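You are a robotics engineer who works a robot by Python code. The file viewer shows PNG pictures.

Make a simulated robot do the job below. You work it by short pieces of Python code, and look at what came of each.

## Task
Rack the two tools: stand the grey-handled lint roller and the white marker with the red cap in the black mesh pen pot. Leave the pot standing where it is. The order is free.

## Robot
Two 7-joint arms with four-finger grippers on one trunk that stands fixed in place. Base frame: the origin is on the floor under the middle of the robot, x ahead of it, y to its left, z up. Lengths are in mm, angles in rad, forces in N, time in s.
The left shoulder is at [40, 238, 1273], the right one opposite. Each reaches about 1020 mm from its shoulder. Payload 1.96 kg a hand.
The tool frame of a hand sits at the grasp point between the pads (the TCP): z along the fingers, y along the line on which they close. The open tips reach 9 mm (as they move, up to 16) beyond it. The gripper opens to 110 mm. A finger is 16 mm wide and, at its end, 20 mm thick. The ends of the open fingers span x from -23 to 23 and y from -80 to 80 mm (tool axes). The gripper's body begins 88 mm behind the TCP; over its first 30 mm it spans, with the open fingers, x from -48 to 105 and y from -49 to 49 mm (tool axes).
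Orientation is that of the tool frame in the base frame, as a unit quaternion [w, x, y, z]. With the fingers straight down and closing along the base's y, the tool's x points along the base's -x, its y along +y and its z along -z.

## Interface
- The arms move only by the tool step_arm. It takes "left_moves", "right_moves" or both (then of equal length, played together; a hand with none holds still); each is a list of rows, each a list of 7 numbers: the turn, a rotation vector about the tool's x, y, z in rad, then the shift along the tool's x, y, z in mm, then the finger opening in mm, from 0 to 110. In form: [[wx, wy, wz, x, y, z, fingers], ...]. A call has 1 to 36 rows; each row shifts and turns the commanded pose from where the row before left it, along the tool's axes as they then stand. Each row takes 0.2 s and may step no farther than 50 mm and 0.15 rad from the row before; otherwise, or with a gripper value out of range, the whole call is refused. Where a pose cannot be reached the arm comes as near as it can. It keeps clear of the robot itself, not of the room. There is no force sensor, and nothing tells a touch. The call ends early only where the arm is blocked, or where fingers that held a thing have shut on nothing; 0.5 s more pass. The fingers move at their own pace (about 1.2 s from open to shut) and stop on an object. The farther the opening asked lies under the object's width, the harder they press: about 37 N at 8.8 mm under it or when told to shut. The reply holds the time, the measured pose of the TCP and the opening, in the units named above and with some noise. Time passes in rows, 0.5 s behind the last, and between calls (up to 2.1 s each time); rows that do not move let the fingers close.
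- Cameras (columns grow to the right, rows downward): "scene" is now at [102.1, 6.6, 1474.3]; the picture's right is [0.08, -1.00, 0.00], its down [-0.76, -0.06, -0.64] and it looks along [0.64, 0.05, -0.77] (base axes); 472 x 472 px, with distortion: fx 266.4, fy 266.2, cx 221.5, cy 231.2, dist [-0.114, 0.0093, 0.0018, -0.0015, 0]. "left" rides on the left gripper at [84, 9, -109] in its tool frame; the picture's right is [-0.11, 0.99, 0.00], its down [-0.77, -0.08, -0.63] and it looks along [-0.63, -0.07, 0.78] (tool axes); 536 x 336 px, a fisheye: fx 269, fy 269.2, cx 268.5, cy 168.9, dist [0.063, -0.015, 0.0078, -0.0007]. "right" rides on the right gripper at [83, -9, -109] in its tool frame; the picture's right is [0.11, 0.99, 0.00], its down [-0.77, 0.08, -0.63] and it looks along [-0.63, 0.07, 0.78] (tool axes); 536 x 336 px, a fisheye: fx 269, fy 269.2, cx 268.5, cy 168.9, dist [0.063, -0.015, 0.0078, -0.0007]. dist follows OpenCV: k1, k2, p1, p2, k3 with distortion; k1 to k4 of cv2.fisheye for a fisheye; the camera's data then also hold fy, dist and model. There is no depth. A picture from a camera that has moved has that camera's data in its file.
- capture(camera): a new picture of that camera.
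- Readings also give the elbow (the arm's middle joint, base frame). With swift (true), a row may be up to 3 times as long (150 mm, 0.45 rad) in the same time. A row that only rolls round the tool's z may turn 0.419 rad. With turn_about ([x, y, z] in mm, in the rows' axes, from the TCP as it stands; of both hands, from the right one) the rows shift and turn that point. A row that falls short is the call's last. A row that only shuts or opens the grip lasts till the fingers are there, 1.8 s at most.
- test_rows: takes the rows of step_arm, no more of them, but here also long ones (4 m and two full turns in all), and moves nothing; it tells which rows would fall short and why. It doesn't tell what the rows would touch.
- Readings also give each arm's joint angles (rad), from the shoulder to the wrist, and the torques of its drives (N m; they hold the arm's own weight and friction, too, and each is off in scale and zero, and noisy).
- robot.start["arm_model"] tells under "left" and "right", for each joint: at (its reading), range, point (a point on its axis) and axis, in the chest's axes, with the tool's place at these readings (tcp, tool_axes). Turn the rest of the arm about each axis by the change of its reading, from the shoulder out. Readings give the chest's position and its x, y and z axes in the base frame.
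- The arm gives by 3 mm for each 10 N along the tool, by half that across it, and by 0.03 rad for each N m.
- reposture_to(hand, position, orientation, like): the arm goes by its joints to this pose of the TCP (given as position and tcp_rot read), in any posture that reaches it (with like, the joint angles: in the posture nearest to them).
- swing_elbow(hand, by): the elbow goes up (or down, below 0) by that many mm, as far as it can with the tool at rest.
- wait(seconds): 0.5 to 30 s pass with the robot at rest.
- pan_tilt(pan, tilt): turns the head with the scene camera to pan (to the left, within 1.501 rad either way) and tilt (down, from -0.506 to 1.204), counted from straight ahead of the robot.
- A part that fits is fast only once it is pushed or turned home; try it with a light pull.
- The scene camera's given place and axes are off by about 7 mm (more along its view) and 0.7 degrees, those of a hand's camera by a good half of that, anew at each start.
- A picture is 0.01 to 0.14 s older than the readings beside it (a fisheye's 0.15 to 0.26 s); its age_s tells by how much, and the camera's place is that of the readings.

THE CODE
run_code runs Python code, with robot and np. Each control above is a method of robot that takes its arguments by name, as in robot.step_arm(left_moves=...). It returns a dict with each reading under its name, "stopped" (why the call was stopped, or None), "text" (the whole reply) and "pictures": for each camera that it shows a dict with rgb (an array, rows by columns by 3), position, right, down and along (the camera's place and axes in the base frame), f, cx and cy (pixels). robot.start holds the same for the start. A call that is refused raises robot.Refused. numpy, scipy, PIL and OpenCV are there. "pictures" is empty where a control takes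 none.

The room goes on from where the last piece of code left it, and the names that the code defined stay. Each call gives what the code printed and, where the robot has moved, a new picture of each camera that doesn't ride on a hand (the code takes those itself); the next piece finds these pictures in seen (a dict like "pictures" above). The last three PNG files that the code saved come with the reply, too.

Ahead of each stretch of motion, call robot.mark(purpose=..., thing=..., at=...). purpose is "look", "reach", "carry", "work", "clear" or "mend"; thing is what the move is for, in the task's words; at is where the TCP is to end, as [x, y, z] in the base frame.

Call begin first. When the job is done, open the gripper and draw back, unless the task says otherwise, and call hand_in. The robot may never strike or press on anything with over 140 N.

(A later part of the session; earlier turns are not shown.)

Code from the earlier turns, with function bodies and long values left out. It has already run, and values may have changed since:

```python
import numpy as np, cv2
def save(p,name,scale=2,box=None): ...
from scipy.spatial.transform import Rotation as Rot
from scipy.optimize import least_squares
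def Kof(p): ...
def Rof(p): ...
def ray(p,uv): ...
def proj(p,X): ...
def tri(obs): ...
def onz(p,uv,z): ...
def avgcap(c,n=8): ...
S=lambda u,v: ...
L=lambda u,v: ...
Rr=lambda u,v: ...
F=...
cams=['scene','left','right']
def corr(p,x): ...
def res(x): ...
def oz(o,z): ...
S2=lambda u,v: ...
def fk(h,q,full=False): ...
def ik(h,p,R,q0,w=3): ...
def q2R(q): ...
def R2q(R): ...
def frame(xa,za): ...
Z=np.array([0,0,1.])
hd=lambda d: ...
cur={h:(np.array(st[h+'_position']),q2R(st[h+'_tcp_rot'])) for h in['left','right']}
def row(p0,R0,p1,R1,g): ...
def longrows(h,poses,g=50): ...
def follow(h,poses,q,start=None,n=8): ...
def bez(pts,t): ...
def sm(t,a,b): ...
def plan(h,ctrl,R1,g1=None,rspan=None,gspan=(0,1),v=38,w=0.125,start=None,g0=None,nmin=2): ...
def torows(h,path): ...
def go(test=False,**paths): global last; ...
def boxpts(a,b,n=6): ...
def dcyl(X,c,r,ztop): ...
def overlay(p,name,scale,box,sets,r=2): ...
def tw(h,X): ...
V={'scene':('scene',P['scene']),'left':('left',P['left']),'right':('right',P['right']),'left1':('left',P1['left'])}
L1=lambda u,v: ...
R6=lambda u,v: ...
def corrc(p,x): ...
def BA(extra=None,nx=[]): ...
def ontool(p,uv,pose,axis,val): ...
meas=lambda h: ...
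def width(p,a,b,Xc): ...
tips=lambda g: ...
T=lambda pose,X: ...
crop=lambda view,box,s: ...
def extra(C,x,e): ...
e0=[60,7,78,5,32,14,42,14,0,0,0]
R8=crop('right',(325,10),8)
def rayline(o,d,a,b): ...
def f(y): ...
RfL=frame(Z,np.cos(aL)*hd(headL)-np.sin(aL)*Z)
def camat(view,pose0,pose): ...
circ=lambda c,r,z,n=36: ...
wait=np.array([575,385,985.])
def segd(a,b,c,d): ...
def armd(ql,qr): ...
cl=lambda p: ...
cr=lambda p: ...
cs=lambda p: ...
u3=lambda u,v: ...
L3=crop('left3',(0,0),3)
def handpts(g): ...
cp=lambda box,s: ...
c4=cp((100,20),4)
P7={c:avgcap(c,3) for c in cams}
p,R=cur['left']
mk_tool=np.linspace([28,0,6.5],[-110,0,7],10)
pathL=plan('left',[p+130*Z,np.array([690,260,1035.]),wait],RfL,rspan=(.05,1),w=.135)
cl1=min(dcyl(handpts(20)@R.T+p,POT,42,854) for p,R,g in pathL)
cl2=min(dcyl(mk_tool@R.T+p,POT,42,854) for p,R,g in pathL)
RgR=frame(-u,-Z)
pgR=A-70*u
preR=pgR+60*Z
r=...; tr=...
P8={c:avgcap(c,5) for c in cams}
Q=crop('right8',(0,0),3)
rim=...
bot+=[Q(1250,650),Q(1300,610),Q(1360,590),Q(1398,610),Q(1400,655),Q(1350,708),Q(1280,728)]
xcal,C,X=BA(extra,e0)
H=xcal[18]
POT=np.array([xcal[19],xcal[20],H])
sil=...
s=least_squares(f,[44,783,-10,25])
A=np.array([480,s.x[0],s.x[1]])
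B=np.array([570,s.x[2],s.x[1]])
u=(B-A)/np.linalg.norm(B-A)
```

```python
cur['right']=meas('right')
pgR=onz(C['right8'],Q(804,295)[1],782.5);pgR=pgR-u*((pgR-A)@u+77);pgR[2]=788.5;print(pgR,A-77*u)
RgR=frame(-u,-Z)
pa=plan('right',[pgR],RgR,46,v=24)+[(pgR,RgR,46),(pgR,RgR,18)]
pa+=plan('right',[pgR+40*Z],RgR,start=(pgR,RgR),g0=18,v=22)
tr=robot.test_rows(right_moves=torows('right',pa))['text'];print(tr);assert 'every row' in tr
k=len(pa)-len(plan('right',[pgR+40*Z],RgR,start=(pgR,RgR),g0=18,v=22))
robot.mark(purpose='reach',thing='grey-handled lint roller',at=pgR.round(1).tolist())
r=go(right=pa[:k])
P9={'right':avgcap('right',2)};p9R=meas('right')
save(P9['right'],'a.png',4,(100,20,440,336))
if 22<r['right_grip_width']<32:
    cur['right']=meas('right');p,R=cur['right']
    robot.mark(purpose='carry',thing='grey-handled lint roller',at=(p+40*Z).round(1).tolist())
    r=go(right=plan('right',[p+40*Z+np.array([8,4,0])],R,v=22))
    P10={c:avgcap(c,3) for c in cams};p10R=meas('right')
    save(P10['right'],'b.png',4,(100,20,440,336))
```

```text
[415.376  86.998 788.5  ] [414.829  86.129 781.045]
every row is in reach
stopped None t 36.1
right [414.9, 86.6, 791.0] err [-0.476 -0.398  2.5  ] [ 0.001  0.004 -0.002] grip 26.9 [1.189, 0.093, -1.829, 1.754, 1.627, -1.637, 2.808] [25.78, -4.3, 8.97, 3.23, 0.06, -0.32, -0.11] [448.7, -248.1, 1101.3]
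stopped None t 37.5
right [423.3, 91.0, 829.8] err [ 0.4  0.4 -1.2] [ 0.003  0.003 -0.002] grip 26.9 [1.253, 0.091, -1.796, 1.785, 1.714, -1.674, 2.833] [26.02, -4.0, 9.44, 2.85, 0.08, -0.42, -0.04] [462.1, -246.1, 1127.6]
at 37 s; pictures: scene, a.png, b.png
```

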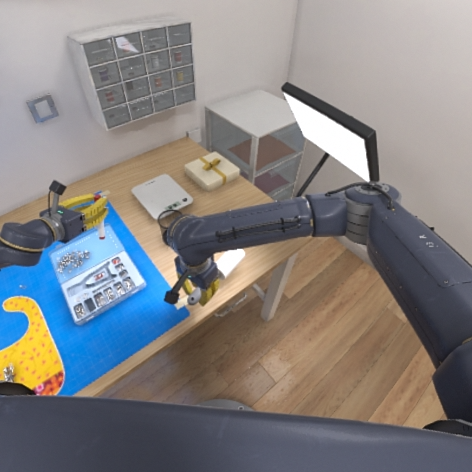

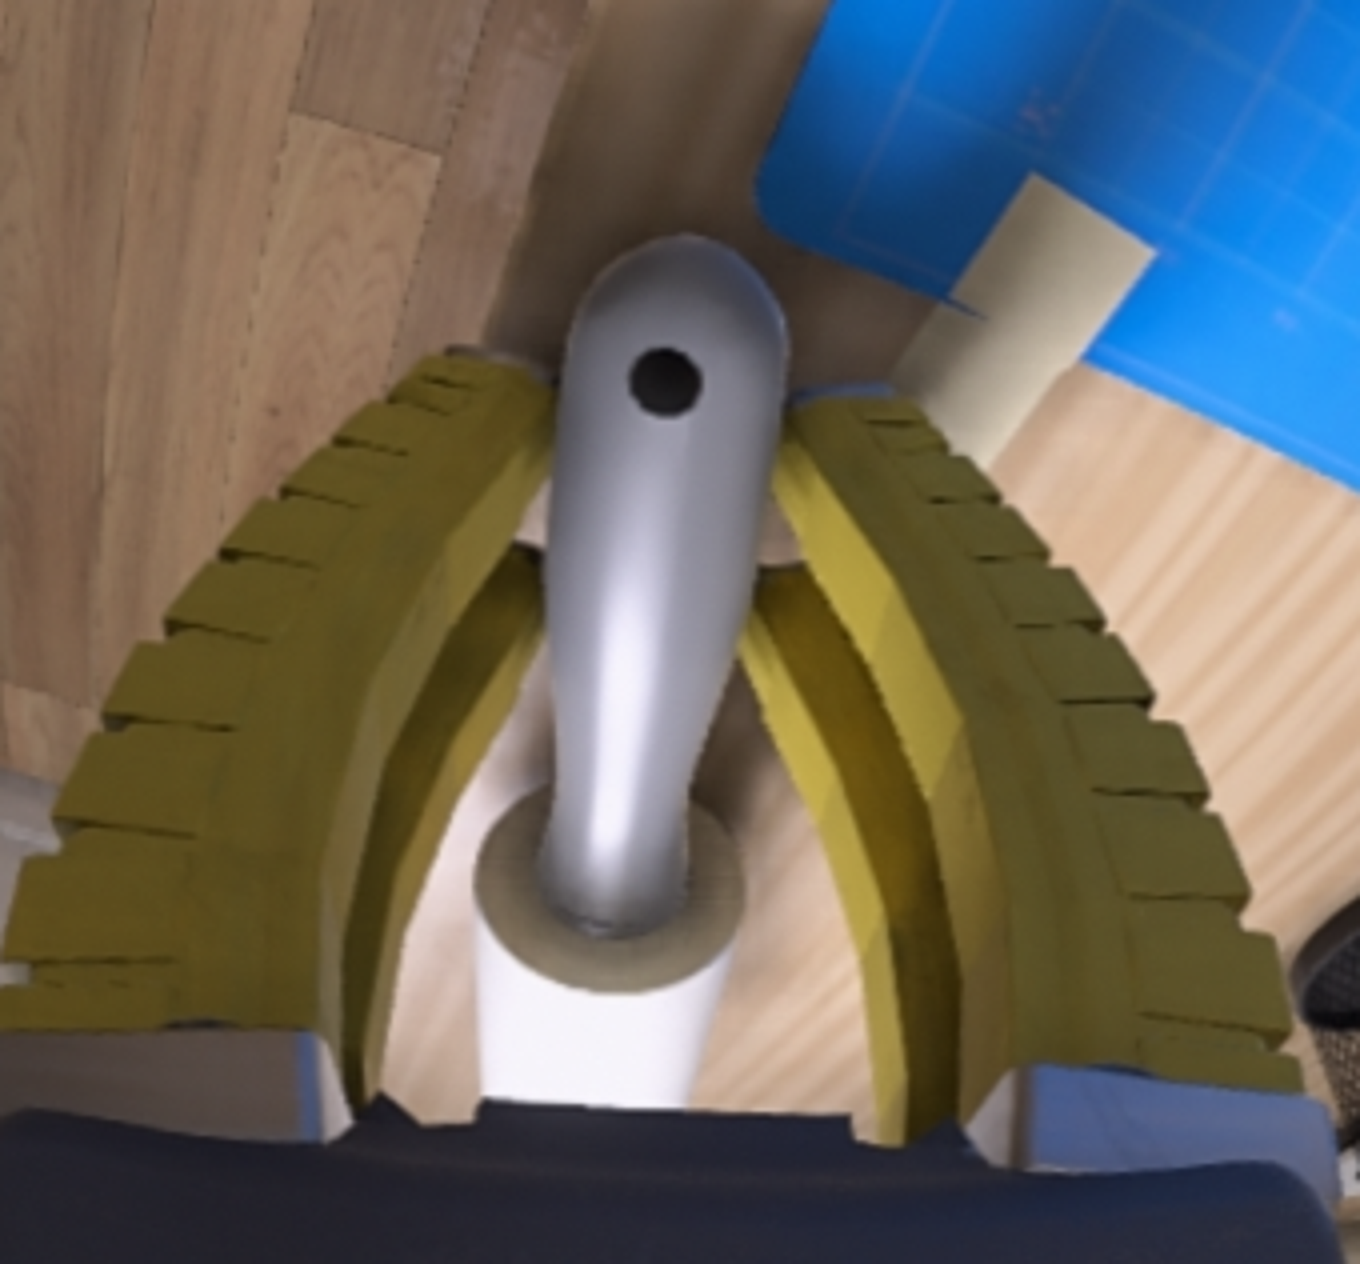

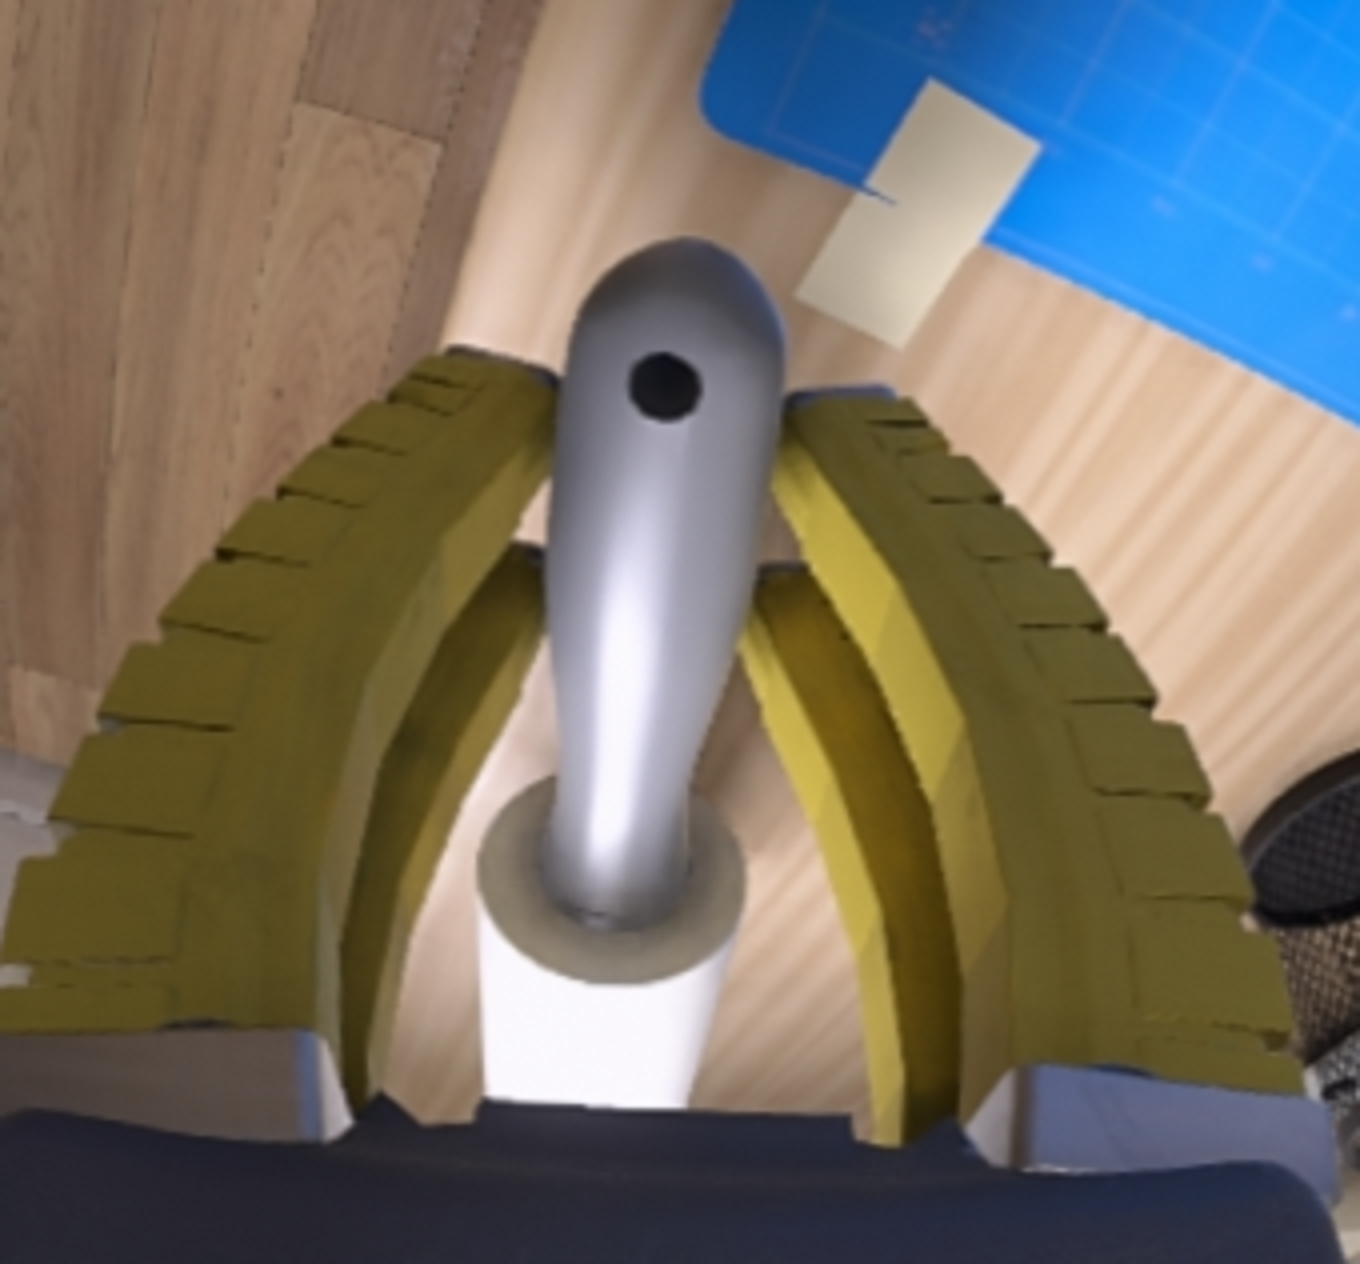

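```python
q=cr(P10['right'])
fl=ontool(q,c4(611,876),p10R,0,-79.5);ho=ontool(q,c4(665,386),p10R,0,26.5);print(fl,ho,width(q,c4(476,870),c4(747,880),T(p10R,fl)))
print(ontool(cr(P9['right']),c4(609,886),p9R,0,-79.5))
h0=np.array([0,0,7.5]);ax=(fl-h0)/np.linalg.norm(fl-h0);print(ax)
def rollerpts(h0,ax):
    e1=np.cross(ax,Z);e1/=np.linalg.norm(e1);e2=np.cross(ax,e1)
    return np.array([h0+ax*s_+25.5*(np.cos(t)*e1+np.sin(t)*e2) for s_ in np.linspace(80,185,5) for t in np.linspace(0,2*np.pi,12,endpoint=False)])
def upright(R,ax):
    w=R@ax;c=np.cross(w,-Z);return Rot.from_rotvec(c/np.linalg.norm(c)*np.arcsin(np.linalg.norm(c))).as_matrix()@R
RfR=upright(frame(Z,hd(77)),ax)
off=hd(-15)
bottom=np.r_[POT[:2],878]+7*off;hov=bottom-RfR@(h0+185*ax);print(hov)
cur['right']=meas('right');p,R=cur['right']
pathR=plan('right',[p+np.array([40,15,130]),np.array([580,165,1075.]),hov],RfR,rspan=(0,.95),w=.125)
qr=np.array(last['right_joint angles']);ql=np.array(last['left_joint angles'])
for p,R,g in pathR:
    W=rollerpts(h0,ax)@R.T+p;qr,e=ik('right',p,R,qr)
    print(p.round(),'roller low',W[:,2].min().round(),'pot',round(dcyl(W,POT,42,854)),'arms',round(armd(ql,qr)),'elbow',fk('right',qr,True)[2][3].round(),'wrist',fk('right',qr,True)[2][5].round(),qr.round(2))
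go(test=True,right=pathR)
```

```text
[-79.5  -0.6   7.6] [26.5   -1.336 -1.822] 50.261234216219464
[-79.5     0.32    7.202]
[-1.    -0.008  0.001]
[ 663.478  207.073 1063.009]
[427.  92. 841.] roller low 806.0 pot 162 arms 303 elbow [ 461. -247. 1136.] wrist [ 429.   91. 1069.] [ 1.27  0.09 -1.78  1.79  1.74 -1.68  2.83]
[435.  96. 863.] roller low 823.0 pot 157 arms 293 elbow [ 464. -253. 1148.] wrist [ 440.   87. 1091.] [ 1.3   0.11 -1.75  1.79  1.77 -1.67  2.82]
[448. 101. 891.] roller low 837.0 pot 151 arms 285 elbow [ 465. -269. 1155.] wrist [ 459.   74. 1117.] [ 1.31  0.14 -1.68  1.8   1.8  -1.63  2.8 ]
[460. 107. 912.] roller low 843.0 pot 147 arms 284 elbow [ 464. -286. 1154.] wrist [ 477.   58. 1134.] [ 1.3   0.18 -1.62  1.8   1.82 -1.57  2.77]
[470. 112. 930.] roller low 846.0 pot 142 arms 286 elbow [ 460. -302. 1148.] wrist [ 492.   41. 1145.] [ 1.28  0.22 -1.55  1.79  1.83 -1.52  2.75]
[481. 116. 945.] roller low 846.0 pot 137 arms 285 elbow [ 455. -316. 1140.] wrist [ 506.   25. 1152.] [ 1.25  0.25 -1.49  1.79  1.83 -1.45  2.73]
[491. 121. 959.] roller low 846.0 pot 132 arms 277 elbow [ 449. -328. 1130.] wrist [ 518.    9. 1155.] [ 1.22  0.28 -1.43  1.78  1.83 -1.39  2.71]
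[501. 126. 972.] roller low 844.0 pot 126 arms 269 elbow [ 442. -338. 1118.] wrist [ 528.   -6. 1155.] [ 1.19  0.3  -1.38  1.77  1.83 -1.32  2.68]
[511. 131. 983.] roller low 843.0 pot 119 arms 261 elbow [ 435. -346. 1105.] wrist [ 537.  -19. 1153.] [ 1.15  0.32 -1.32  1.76  1.83 -1.25  2.67]
[522. 136. 994.] roller low 842.0 pot 111 arms 254 elbow [ 427. -351. 1091.] wrist [ 544.  -31. 1147.] [ 1.11  0.33 -1.27  1.75  1.82 -1.18  2.65]
[ 532.  142. 1005.] roller low 843.0 pot 101 arms 247 elbow [ 419. -354. 1076.] wrist [ 550.  -41. 1140.] [ 1.06  0.33 -1.21  1.74  1.82 -1.11  2.63]
[ 543.  147. 1015.] roller low 844.0 pot 90 arms 241 elbow [ 411. -354. 1060.] wrist [ 554.  -48. 1132.] [ 1.02  0.33 -1.16  1.72  1.81 -1.04  2.61]
[ 555.  153. 1024.] roller low 846.0 pot 75 arms 236 elbow [ 402. -351. 1045.] wrist [ 558.  -53. 1122.] [ 0.97  0.32 -1.12  1.71  1.8  -0.96  2.59]
[ 567.  159. 1033.] roller low 850.0 pot 59 arms 231 elbow [ 393. -346. 1029.] wrist [ 561.  -55. 1111.] [ 0.93  0.31 -1.07  1.69  1.79 -0.89  2.58]
[ 581.  165. 1041.] roller low 855.0 pot 39 arms 226 elbow [ 385. -337. 1013.] wrist [ 564.  -54. 1099.] [ 0.89  0.29 -1.02  1.66  1.78 -0.81  2.55]
[ 596.  173. 1050.] roller low 862.0 pot 18 arms 222 elbow [ 377. -323.  999.] wrist [ 568.  -50. 1087.] [ 0.84  0.26 -0.98  1.63  1.77 -0.74  2.53]
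[ 614.  182. 1057.] roller low 870.0 pot 16 arms 219 elbow [ 370. -305.  986.] wrist [ 574.  -42. 1075.] [ 0.81  0.21 -0.93  1.58  1.78 -0.67  2.48]
[ 636.  193. 1063.] roller low 877.0 pot 23 arms 216 elbow [ 368. -281.  978.] wrist [ 587.  -29. 1066.] [ 0.79  0.15 -0.88  1.51  1.81 -0.64  2.42]
[ 654.  202. 1064.] roller low 879.0 pot 25 arms 214 elbow [ 372. -262.  981.] wrist [ 603.  -20. 1064.] [ 0.8   0.11 -0.85  1.43  1.86 -0.65  2.36]
[ 663.  207. 1063.] roller low 878.0 pot 24 arms 213 elbow [ 375. -253.  984.] wrist [ 612.  -15. 1063.] [ 0.81  0.09 -0.84  1.39  1.89 -0.67  2.33]
20 rows: every row is in reach
at 37 s; pictures: scene
```

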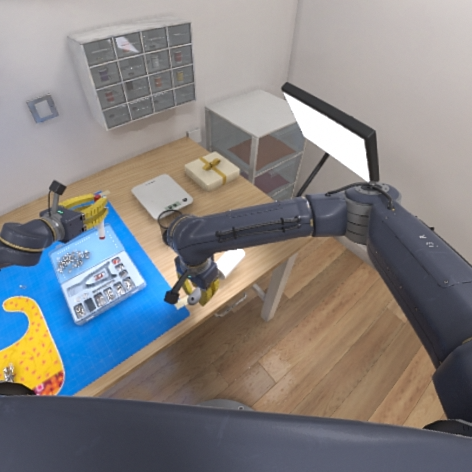

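```python
p,R=cur['right']
pathR=plan('right',[p+np.array([40,15,145]),np.array([585,168,1105.]),hov],RfR,rspan=(0,.95),w=.125)
c1=min(dcyl(rollerpts(h0,ax)@R.T+p,POT,42,854) for p,R,g in pathR);print(c1)
tr=robot.test_rows(right_moves=torows('right',pathR))['text'];assert 'every row' in tr and c1>22
robot.mark(purpose='carry',thing='grey-handled lint roller',at=hov.round(1).tolist())
r=go(right=pathR)
P11={c:avgcap(c,5) for c in cams};p11R=meas('right');p11L=meas('left')
def rings(pose,ss=(80,181),r_=25.3):
    e1=np.cross(ax,Z);e1/=np.linalg.norm(e1);e2=np.cross(ax,e1)
    return np.array([T(pose,h0+ax*s_+r_*(np.cos(t)*e1+np.sin(t)*e2)) for s_ in ss for t in np.linspace(0,2*np.pi,24,endpoint=False)])
sets=[(rings(p11R),'red'),(circ(POT,39.7,851),'cyan')]
overlay(cl(P11['left']),'l.png',7,(320,0,490,190),sets)
overlay(cs(P11['scene']),'s.png',9,(120,120,240,260),sets)
overlay(cr(P11['right']),'r.png',4,(100,20,440,336),sets)
```

```text
23.999999999999886
stopped None t 41.8
right [663.7, 206.3, 1063.8] err [ 0.222 -0.773  0.791] [-0.009 -0.006  0.   ] grip 26.9 [0.819, 0.098, -0.857, 1.393, 1.887, -0.663, 2.332] [29.0, -5.46, 6.57, 7.79, 0.76, 0.77, -0.02] [378.5, -257.5, 986.0]
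at 42 s; pictures: scene, l.png, s.png, r.png
```

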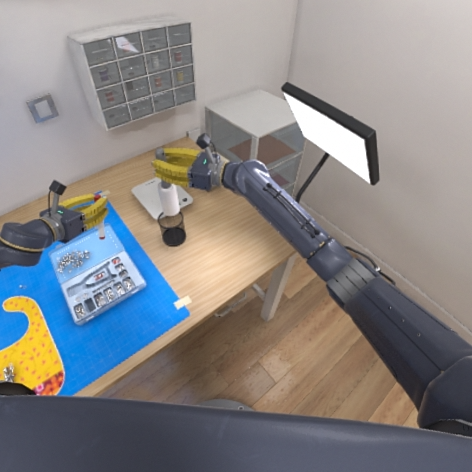

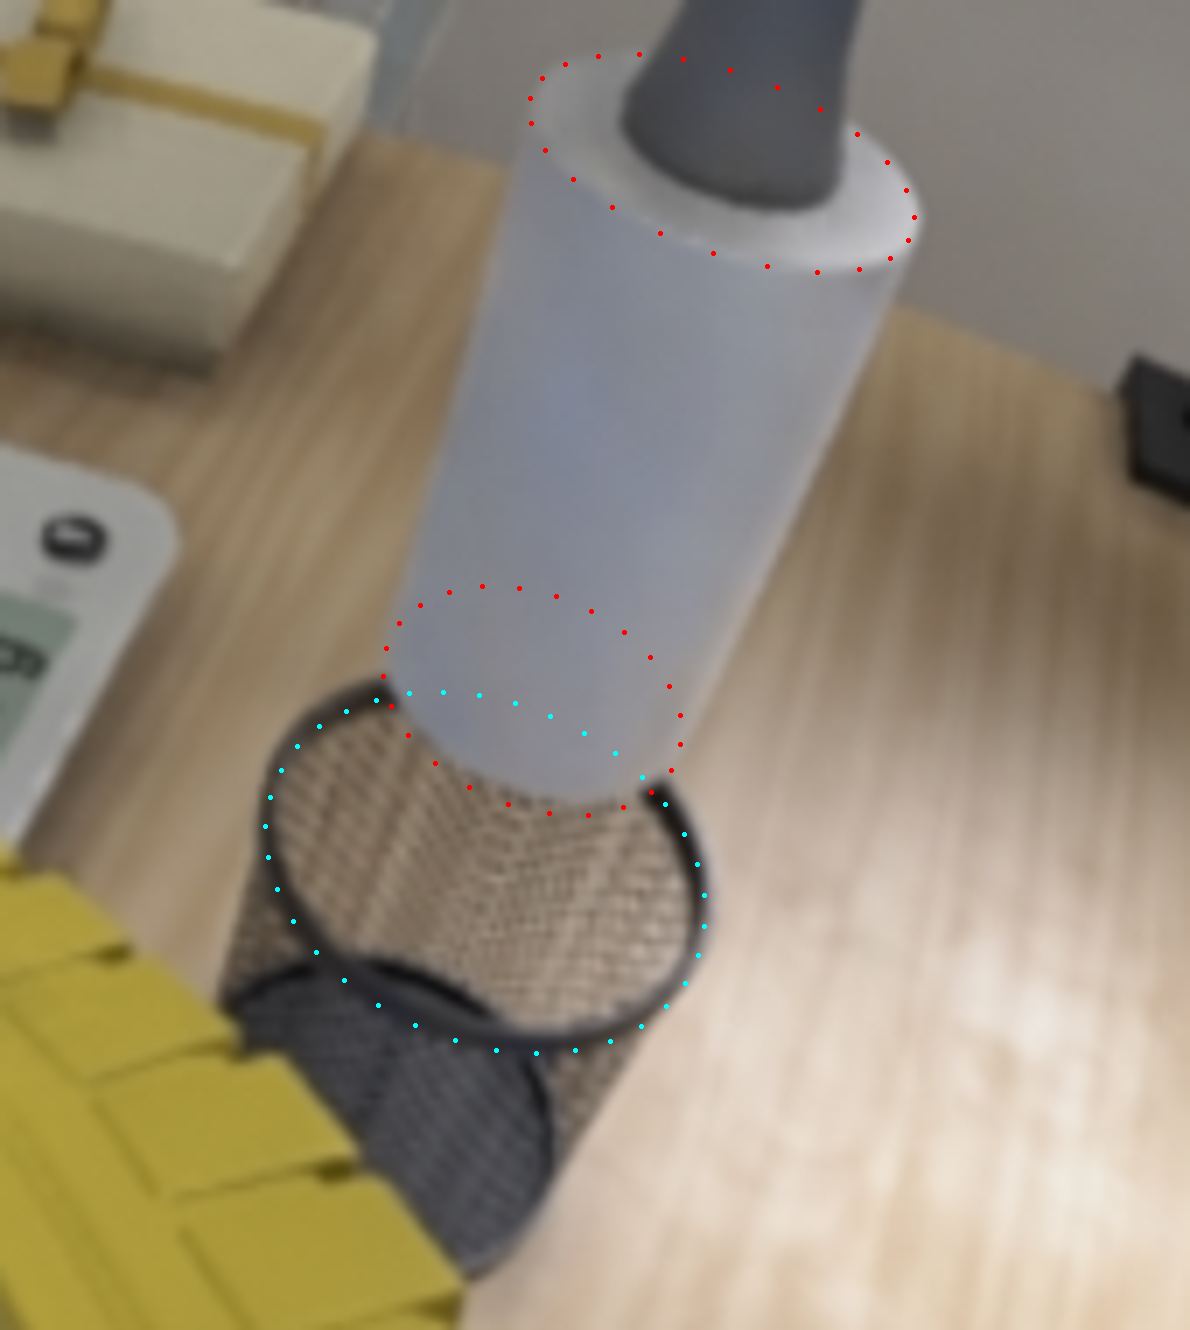

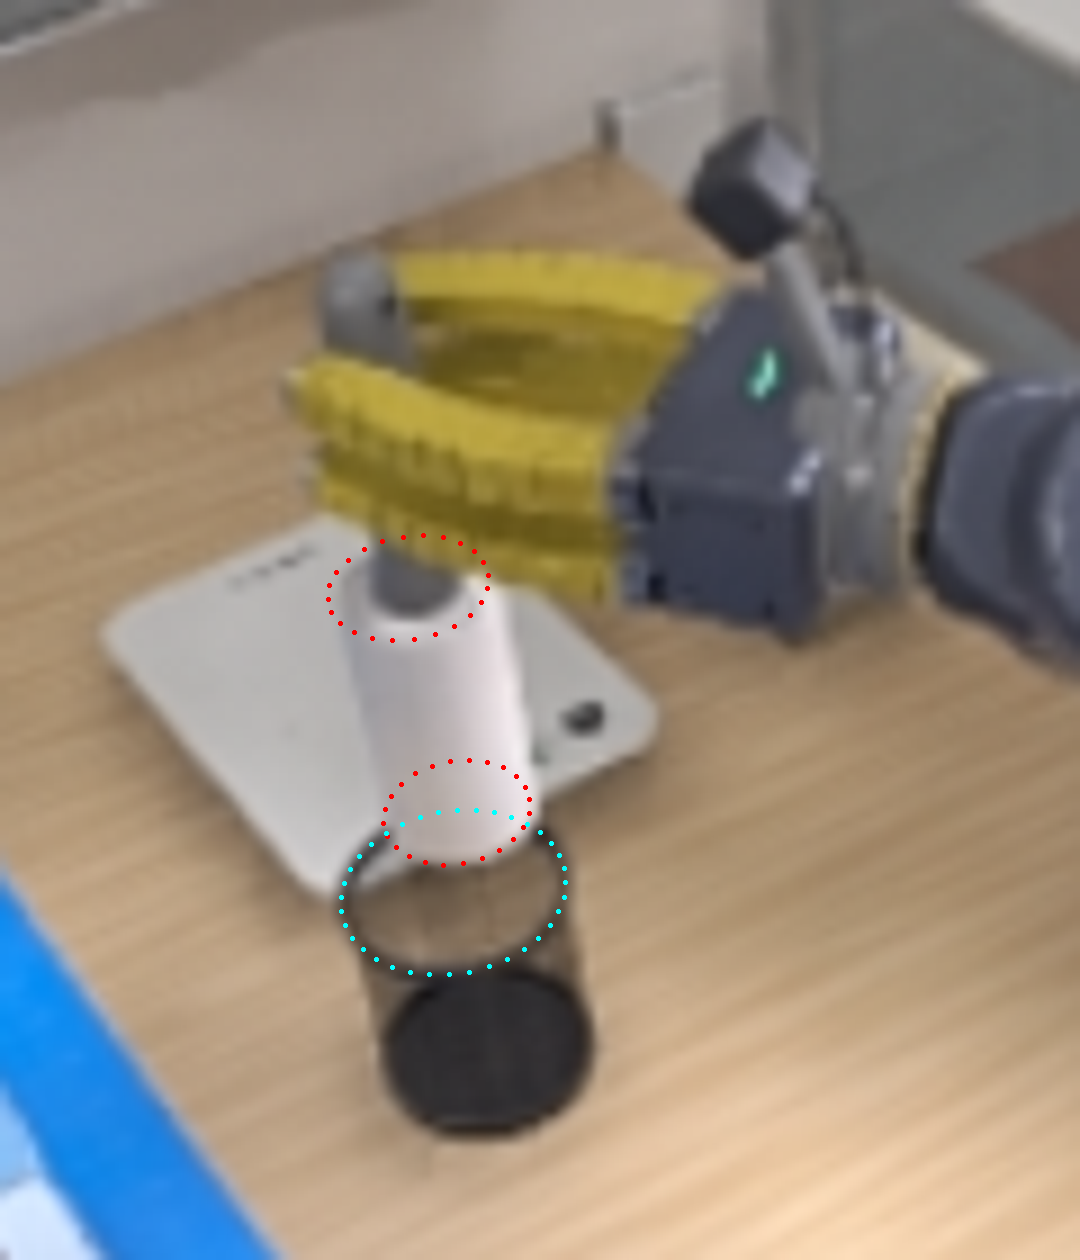

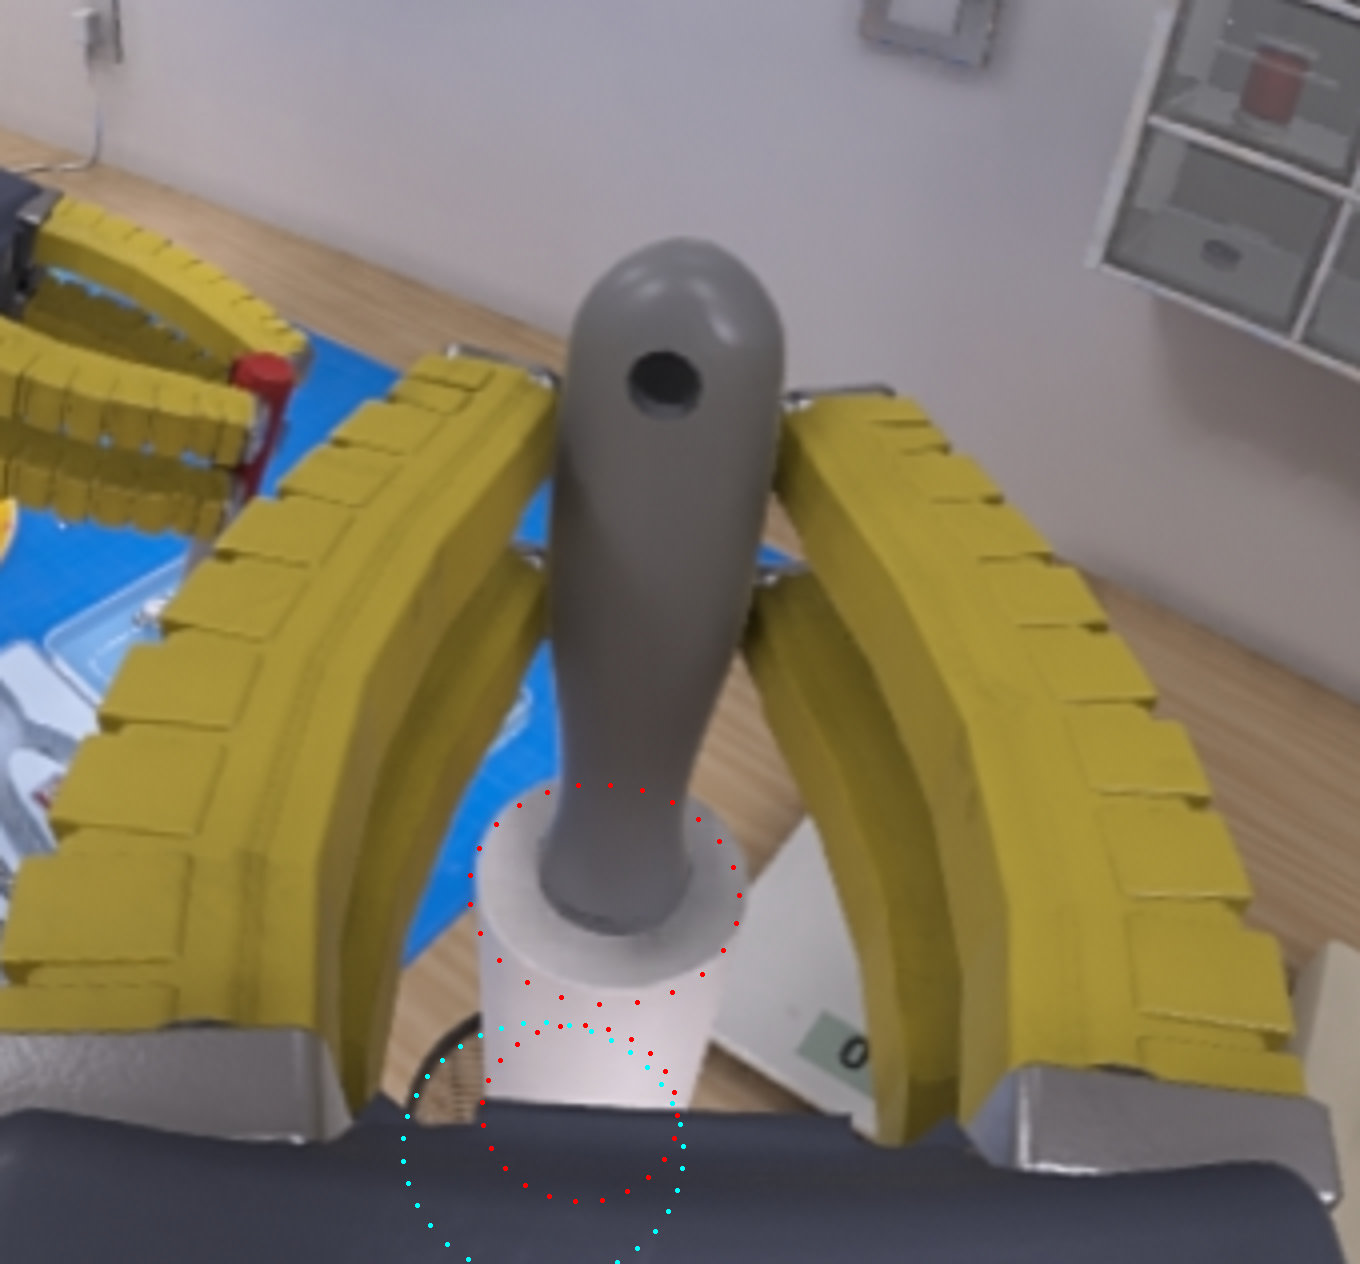

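```python
qL=cl(P11['left']);qS=cs(P11['scene']);qR=cr(P11['right'])
l7=cp((320,0),7);s9=cp((120,120),9)
rimobs=[(qL,l7(*o)) for o in[(380,692),(325,718),(283,762),(267,825),(290,910),(345,970),(420,1015),(500,1040),(580,1042),(650,1017),(695,960),(700,880),(660,795)]]+[(qS,uv) for c,uv in rim if c=='scene']+[(qR,c4(*o)) for o in[(412,1100),(435,1053),(472,1022)]]
def fitcirc(obs,x0):
    s=least_squares(lambda y:[np.linalg.norm(onz(q,uv,y[2])[:2]-y[:2])-y[3] for q,uv in obs],x0);return s.x,s.fun.round(1)
pr,e=fitcirc(rimobs,[658,216,851,39.7]);print('rim',pr,e)
botarc=[(qL,l7(*o)) for o in[(392,690),(430,742),(490,780),(560,799),(620,795),(665,768)]]+[(qS,s9(*o)) for o in[(420,855),(465,863),(510,846)]]
toparc=[(qL,l7(*o)) for o in[(527,110),(575,185),(690,245),(815,272),(895,258),(923,215),(890,155),(590,57)]]+[(qR,c4(*o)) for o in[(477,870),(510,945),(615,988),(715,955),(746,890),(720,815),(510,805)]]
sil2=[(qL,l7(*o)) for o in[(385,650),(450,410),(520,140),(690,728),(800,490),(915,250)]]+[(qS,s9(*o)) for o in[(497,585),(520,700),(541,800),(343,630),(365,730),(388,820)]]+[(qR,c4(*o)) for o in[(484,1095),(692,1103)]]
def f2(y):
    a,b,r_=y[:3],y[3:6],y[6]
    return [np.linalg.norm(onz(q,uv,a[2])[:2]-a[:2])-r_ for q,uv in botarc]+[np.linalg.norm(onz(q,uv,b[2])[:2]-b[:2])-r_ for q,uv in toparc]+[abs(rayline(*ray(q,uv),a,b)[0])-r_ for q,uv in sil2]
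s=least_squares(f2,[665,214,882,665,214,983,25.3]);print(s.x,s.fun.round(1));rollfit=s.x
print('model',T(p11R,h0+181*ax),T(p11R,h0+80*ax),T(p11R,h0))
inner=[(qL,l7(*o)) for o in[(276,815),(686,900)]];outer=[(qL,l7(*o)) for o in[(258,815),(713,900)]]
print([np.linalg.norm(onz(q,uv,pr[2])[:2]-pr[:2]).round(1) for q,uv in inner+outer])
```

```text
rim [657.823 216.265 852.379  39.522] [ 1.3  0.9  0.8  0.4  0.3 -0.8 -1.6 -1.5 -1.  -0.5 -0.7 -1.1 -0.6 -2.6 -0.8 -0.6 -1.9 -1.3  0.7  3.7  1.1 -1.1 -0.2  2.6  4.5]
[668.539 209.662 882.79  666.338 213.398 984.361  25.68 ] [ 0.3  0.1 -0.4 -0.6 -0.6 -0.7  0.3  1.  -0.  -0.6  1.   1.1  1.1  0.9  1.3  1.2 -1.5 -1.2 -2.9 -3.  -1.1  0.5  2.8  0.3  0.2 -0.2 -0.9 -0.4 -0.2  1.4  1.7
  0.9  0.4 -2.6 -0.4  0.8  0.8 -1.1]
model [666.42  212.052 882.747] [665.843 212.92  983.742] [ 665.386  213.608 1063.737]
[np.float64(38.5), np.float64(35.3), np.float64(41.6), np.float64(40.4)]
at 42 s; pictures: none, as the robot has not moved
```

```python
cur['right']=meas('right');p,R=cur['right']
b_w=np.array([667.7,210.5,882.8]);t_w=np.array([666.2,213.0,984.])
b_t=R.T@(b_w-p);t_t=R.T@(t_w-p);ax=(b_t-t_t)/np.linalg.norm(b_t-t_t);h0=t_t-80*ax
Rn=upright(R,ax);POT=np.array([657.9,216.2,758.6])
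tcp_for=lambda b:b-Rn@b_t
e1=tcp_for(np.r_[POT[:2],865]+4*off);e2=tcp_for(np.r_[POT[:2],772]+7*off)
pa=plan('right',[e1+8*Z,e1,e1-20*Z,e2],Rn,rspan=(0,.45),v=20)
print([(T(o,b_t)-POT).round(1).tolist() for o in pa])
tr=robot.test_rows(right_moves=torows('right',pa))['text'];assert 'every row' in tr
robot.mark(purpose='carry',thing='grey-handled lint roller',at=e2.round(1).tolist())
r=go(right=pa)
P12={c:avgcap(c,5) for c in cams};p12R=meas('right')
print(T(p12R,b_t)-POT,T(p12R,t_t)-POT)
sets=[(rings(p12R),'red'),(circ(POT,39.5,852.4),'cyan')]
overlay(cl(P12['left']),'l.png',11,(340,70,440,190),sets)
overlay(cs(P12['scene']),'s.png',16,(145,195,205,255),sets)
overlay(cr(P12['right']),'r.png',9,(180,180,330,310),sets)
```

```text
[[7.4, -4.3, 117.9], [4.4, -1.2, 105.2], [4.4, -1.2, 85.7], [4.9, -1.3, 66.2], [5.5, -1.5, 46.8], [6.1, -1.6, 30.1], [6.5, -1.8, 19.0], [6.8, -1.8, 13.4]]
stopped None t 43.9
right [662.8, 206.8, 953.6] err [-0.543  1.081  0.72 ] [0.006 0.003 0.003] grip 26.9 [0.66, 0.0, -0.724, 1.171, 2.089, -0.801, 1.95] [27.7, -7.14, 2.84, 9.37, 0.95, 0.18, -0.04] [330.1, -214.3, 937.0]
[ 5.69   0.446 14.177] [  5.969  -0.211 115.416]
at 44 s; pictures: scene, l.png, s.png, r.png
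```

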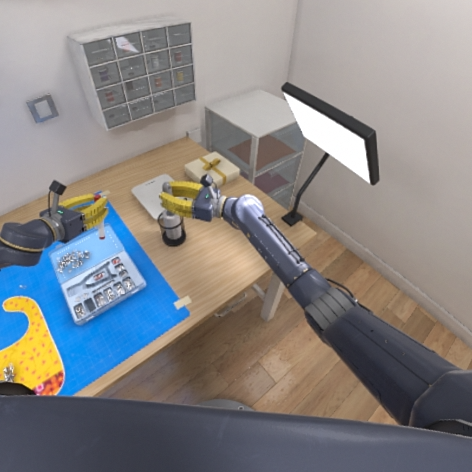

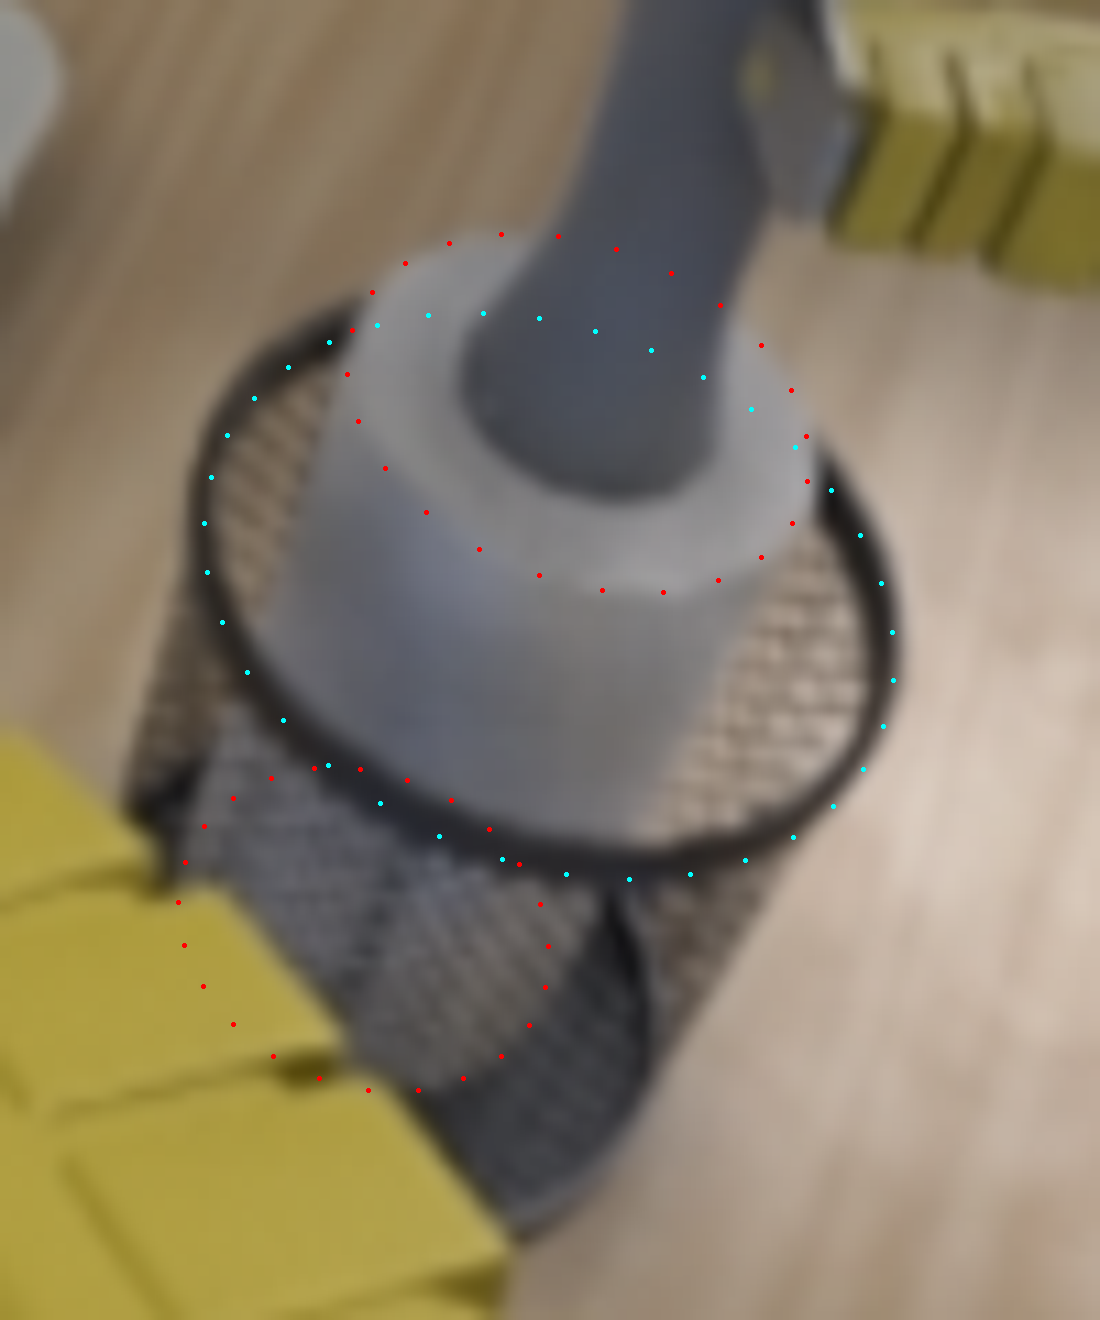

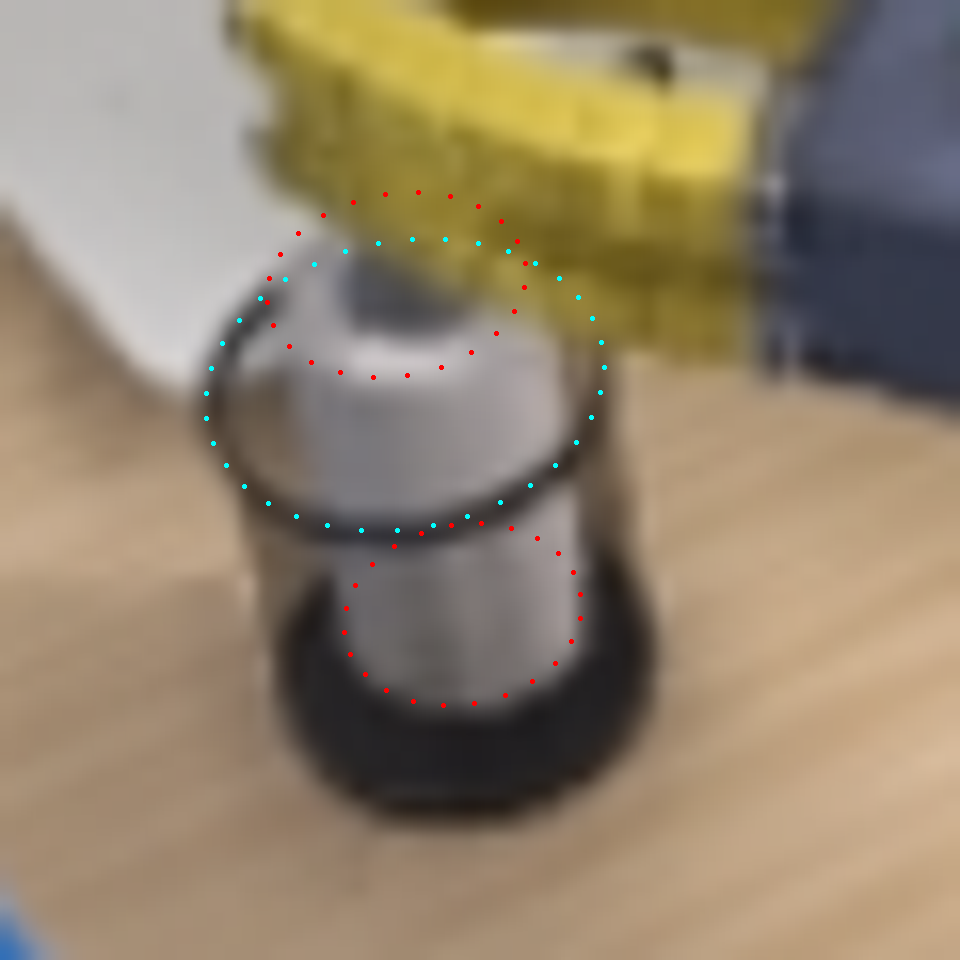

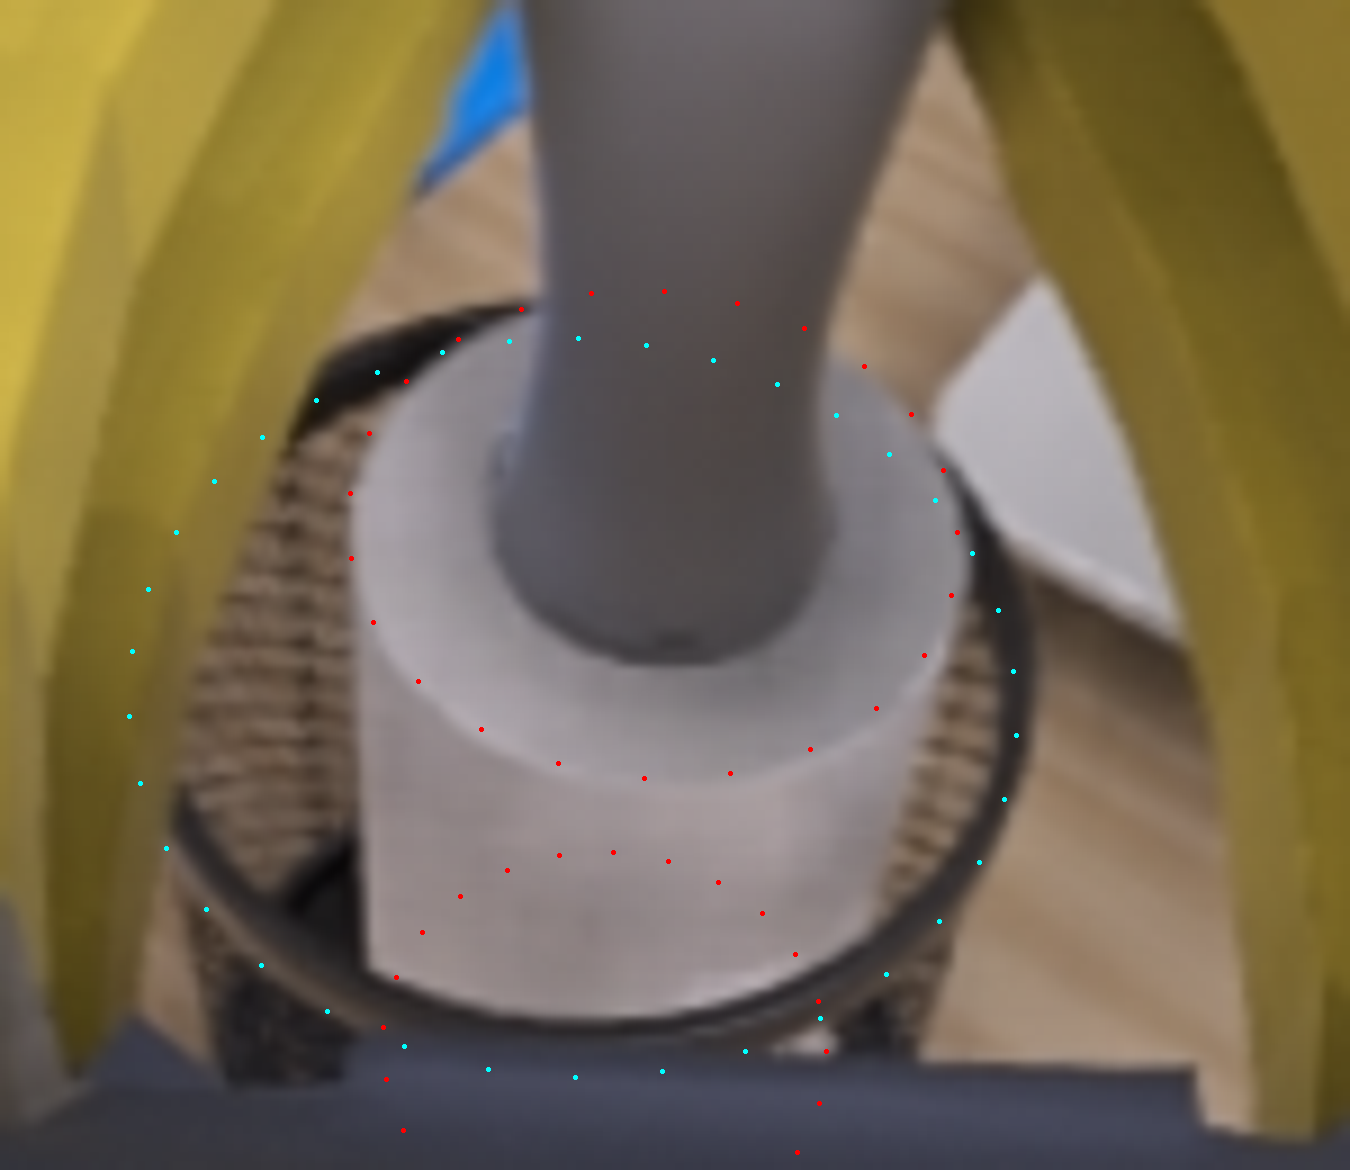

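```python
qL=cl(P12['left']);qS=cs(P12['scene']);qR=cr(P12['right']);r9=cp((180,180),9);l11=cp((340,70),11);s16=cp((145,195),16)
rimR=[(qR,r9(*o)) for o in[(330,360),(420,322),(510,308),(960,480),(1005,575),(1020,690),(995,820),(925,915),(820,985),(700,1018),(580,1027),(450,1010),(340,970),(250,905),(182,815)]]
rimL=[(qL,l11(*o)) for o in[(355,305),(275,350),(215,430),(198,530),(225,630),(300,715),(400,790),(520,845),(650,862),(780,830),(862,750),(890,650),(872,540),(825,460)]]
rimS=[(qS,s16(*o)) for o in[(270,295),(222,355),(210,420),(245,490),(330,530),(420,532),(510,503),(575,455),(603,385)]]
pr,e=fitcirc(rimR+rimL+rimS,[658,216,853,39.5]);print(pr,e)
for nm,obs in [('R',rimR),('L',rimL),('S',rimS)]:
    s=least_squares(lambda y:[np.linalg.norm(onz(q,uv,pr[2])[:2]-y[:2])-y[2] for q,uv in obs],[658,216,39]);print(nm,s.x,s.fun.round(1))
topR=[(qR,r9(*o)) for o in[(355,500),(395,400),(480,330),(880,390),(950,480),(970,570),(930,680),(830,755),(690,783),(550,760),(430,690),(365,600)]]
topL=[(qL,l11(*o)) for o in[(500,233),(420,255),(360,320),(360,410),(430,505),(540,570),(650,592),(740,572),(805,510),(812,440),(770,355)]]
pt,e=fitcirc(topR+topL,[664,216,874,25.3]);print(pt,e)
print('offset',(pt[:2]-pr[:2])@off[:2],(pt[:2]-pr[:2])@hd(75)[:2])
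print([np.linalg.norm(onz(qR,r9(*o),pr[2])[:2]-pr[:2]).round(1) for o in[(1002,700),(1036,700),(192,805),(165,830),(590,1018)]])
```

```text
[658.124 216.937 854.736  39.543] [ 1.3  1.8  1.5  1.7  0.6 -0.1  0.  -0.4 -1.1 -2.2 -2.6 -2.5 -2.  -1.8 -1.7  1.7  1.1  0.5  0.3  0.3 -1.3 -1.6 -1.  -0.6 -0.4 -0.6 -0.6  0.2  0.7 -3.6 -2.9
 -1.3  1.4  2.9  3.6  3.7  3.8  1.4]
R [659.161 218.839  39.486] [ 0.1  0.2 -0.3  0.2 -0.4 -0.5  0.5  0.6  0.4 -0.3 -0.5 -0.3  0.1  0.2 -0. ]
L [659.334 216.401  39.709] [ 0.4  0.  -0.2  0.1  0.5 -0.6 -0.7  0.1  0.5  0.6 -0.  -0.5 -0.2 -0. ]
S [654.664 214.721  39.317] [ 0.3 -0.2 -0.3  0.2  0.  -0.1 -0.1  0.6 -0.4]
[664.117 215.222 873.984  25.294] [-0.   0.4  0.7 -0.7 -0.   0.6  0.9  0.5 -0.2 -0.5 -0.4 -0.  -0.2 -0.1 -0.1 -0.1 -0.4 -0.3  0.2  0.2  0.3  0.  -0.7]
offset 6.232824128305824 -0.10563039881970498
[np.float64(37.8), np.float64(40.8), np.float64(36.7), np.float64(39.7), np.float64(36.1)]
at 44 s; pictures: none, as the robot has not moved
```

```python
POT=np.array([659.2,217.6,758.8]);RIM=854.7
cur['right']=meas('right');p,R=cur['right']
sh=6.3*off+0.8*hd(75);e3=p+sh-8.5*Z
pa=[(p+.55*sh-2.5*Z,R,18),(p+sh-5.5*Z,R,18),(p+sh-7.5*Z,R,18),(e3,R,18)]
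robot.mark(purpose='carry',thing='grey-handled lint roller',at=e3.round(1).tolist())
r=go(right=pa)
P13={c:avgcap(c,4) for c in cams};p13R=meas('right')
print(T(p13R,b_t)-POT,T(p13R,t_t)-POT)
sets=[(rings(p13R),'red'),(circ(POT,39.5,RIM),'cyan')]
overlay(cl(P13['left']),'l.png',11,(340,70,440,190),sets)
overlay(cs(P13['scene']),'s.png',16,(145,195,205,255),sets)
overlay(cr(P13['right']),'r.png',9,(180,180,330,310),sets)
```

```text
stopped None t 45.0
right [668.2, 206.4, 945.0] err [-0.892  0.458 -0.1  ] [-0.001 -0.001 -0.001] grip 26.9 [0.665, -0.017, -0.703, 1.119, 2.117, -0.831, 1.908] [27.59, -7.62, 3.92, 9.85, 1.08, 0.23, 0.05] [332.2, -208.5, 943.9]
[ 9.958 -1.554  5.367] [ 10.149  -2.099 106.607]
at 45 s; pictures: scene, l.png, s.png, r.png
```

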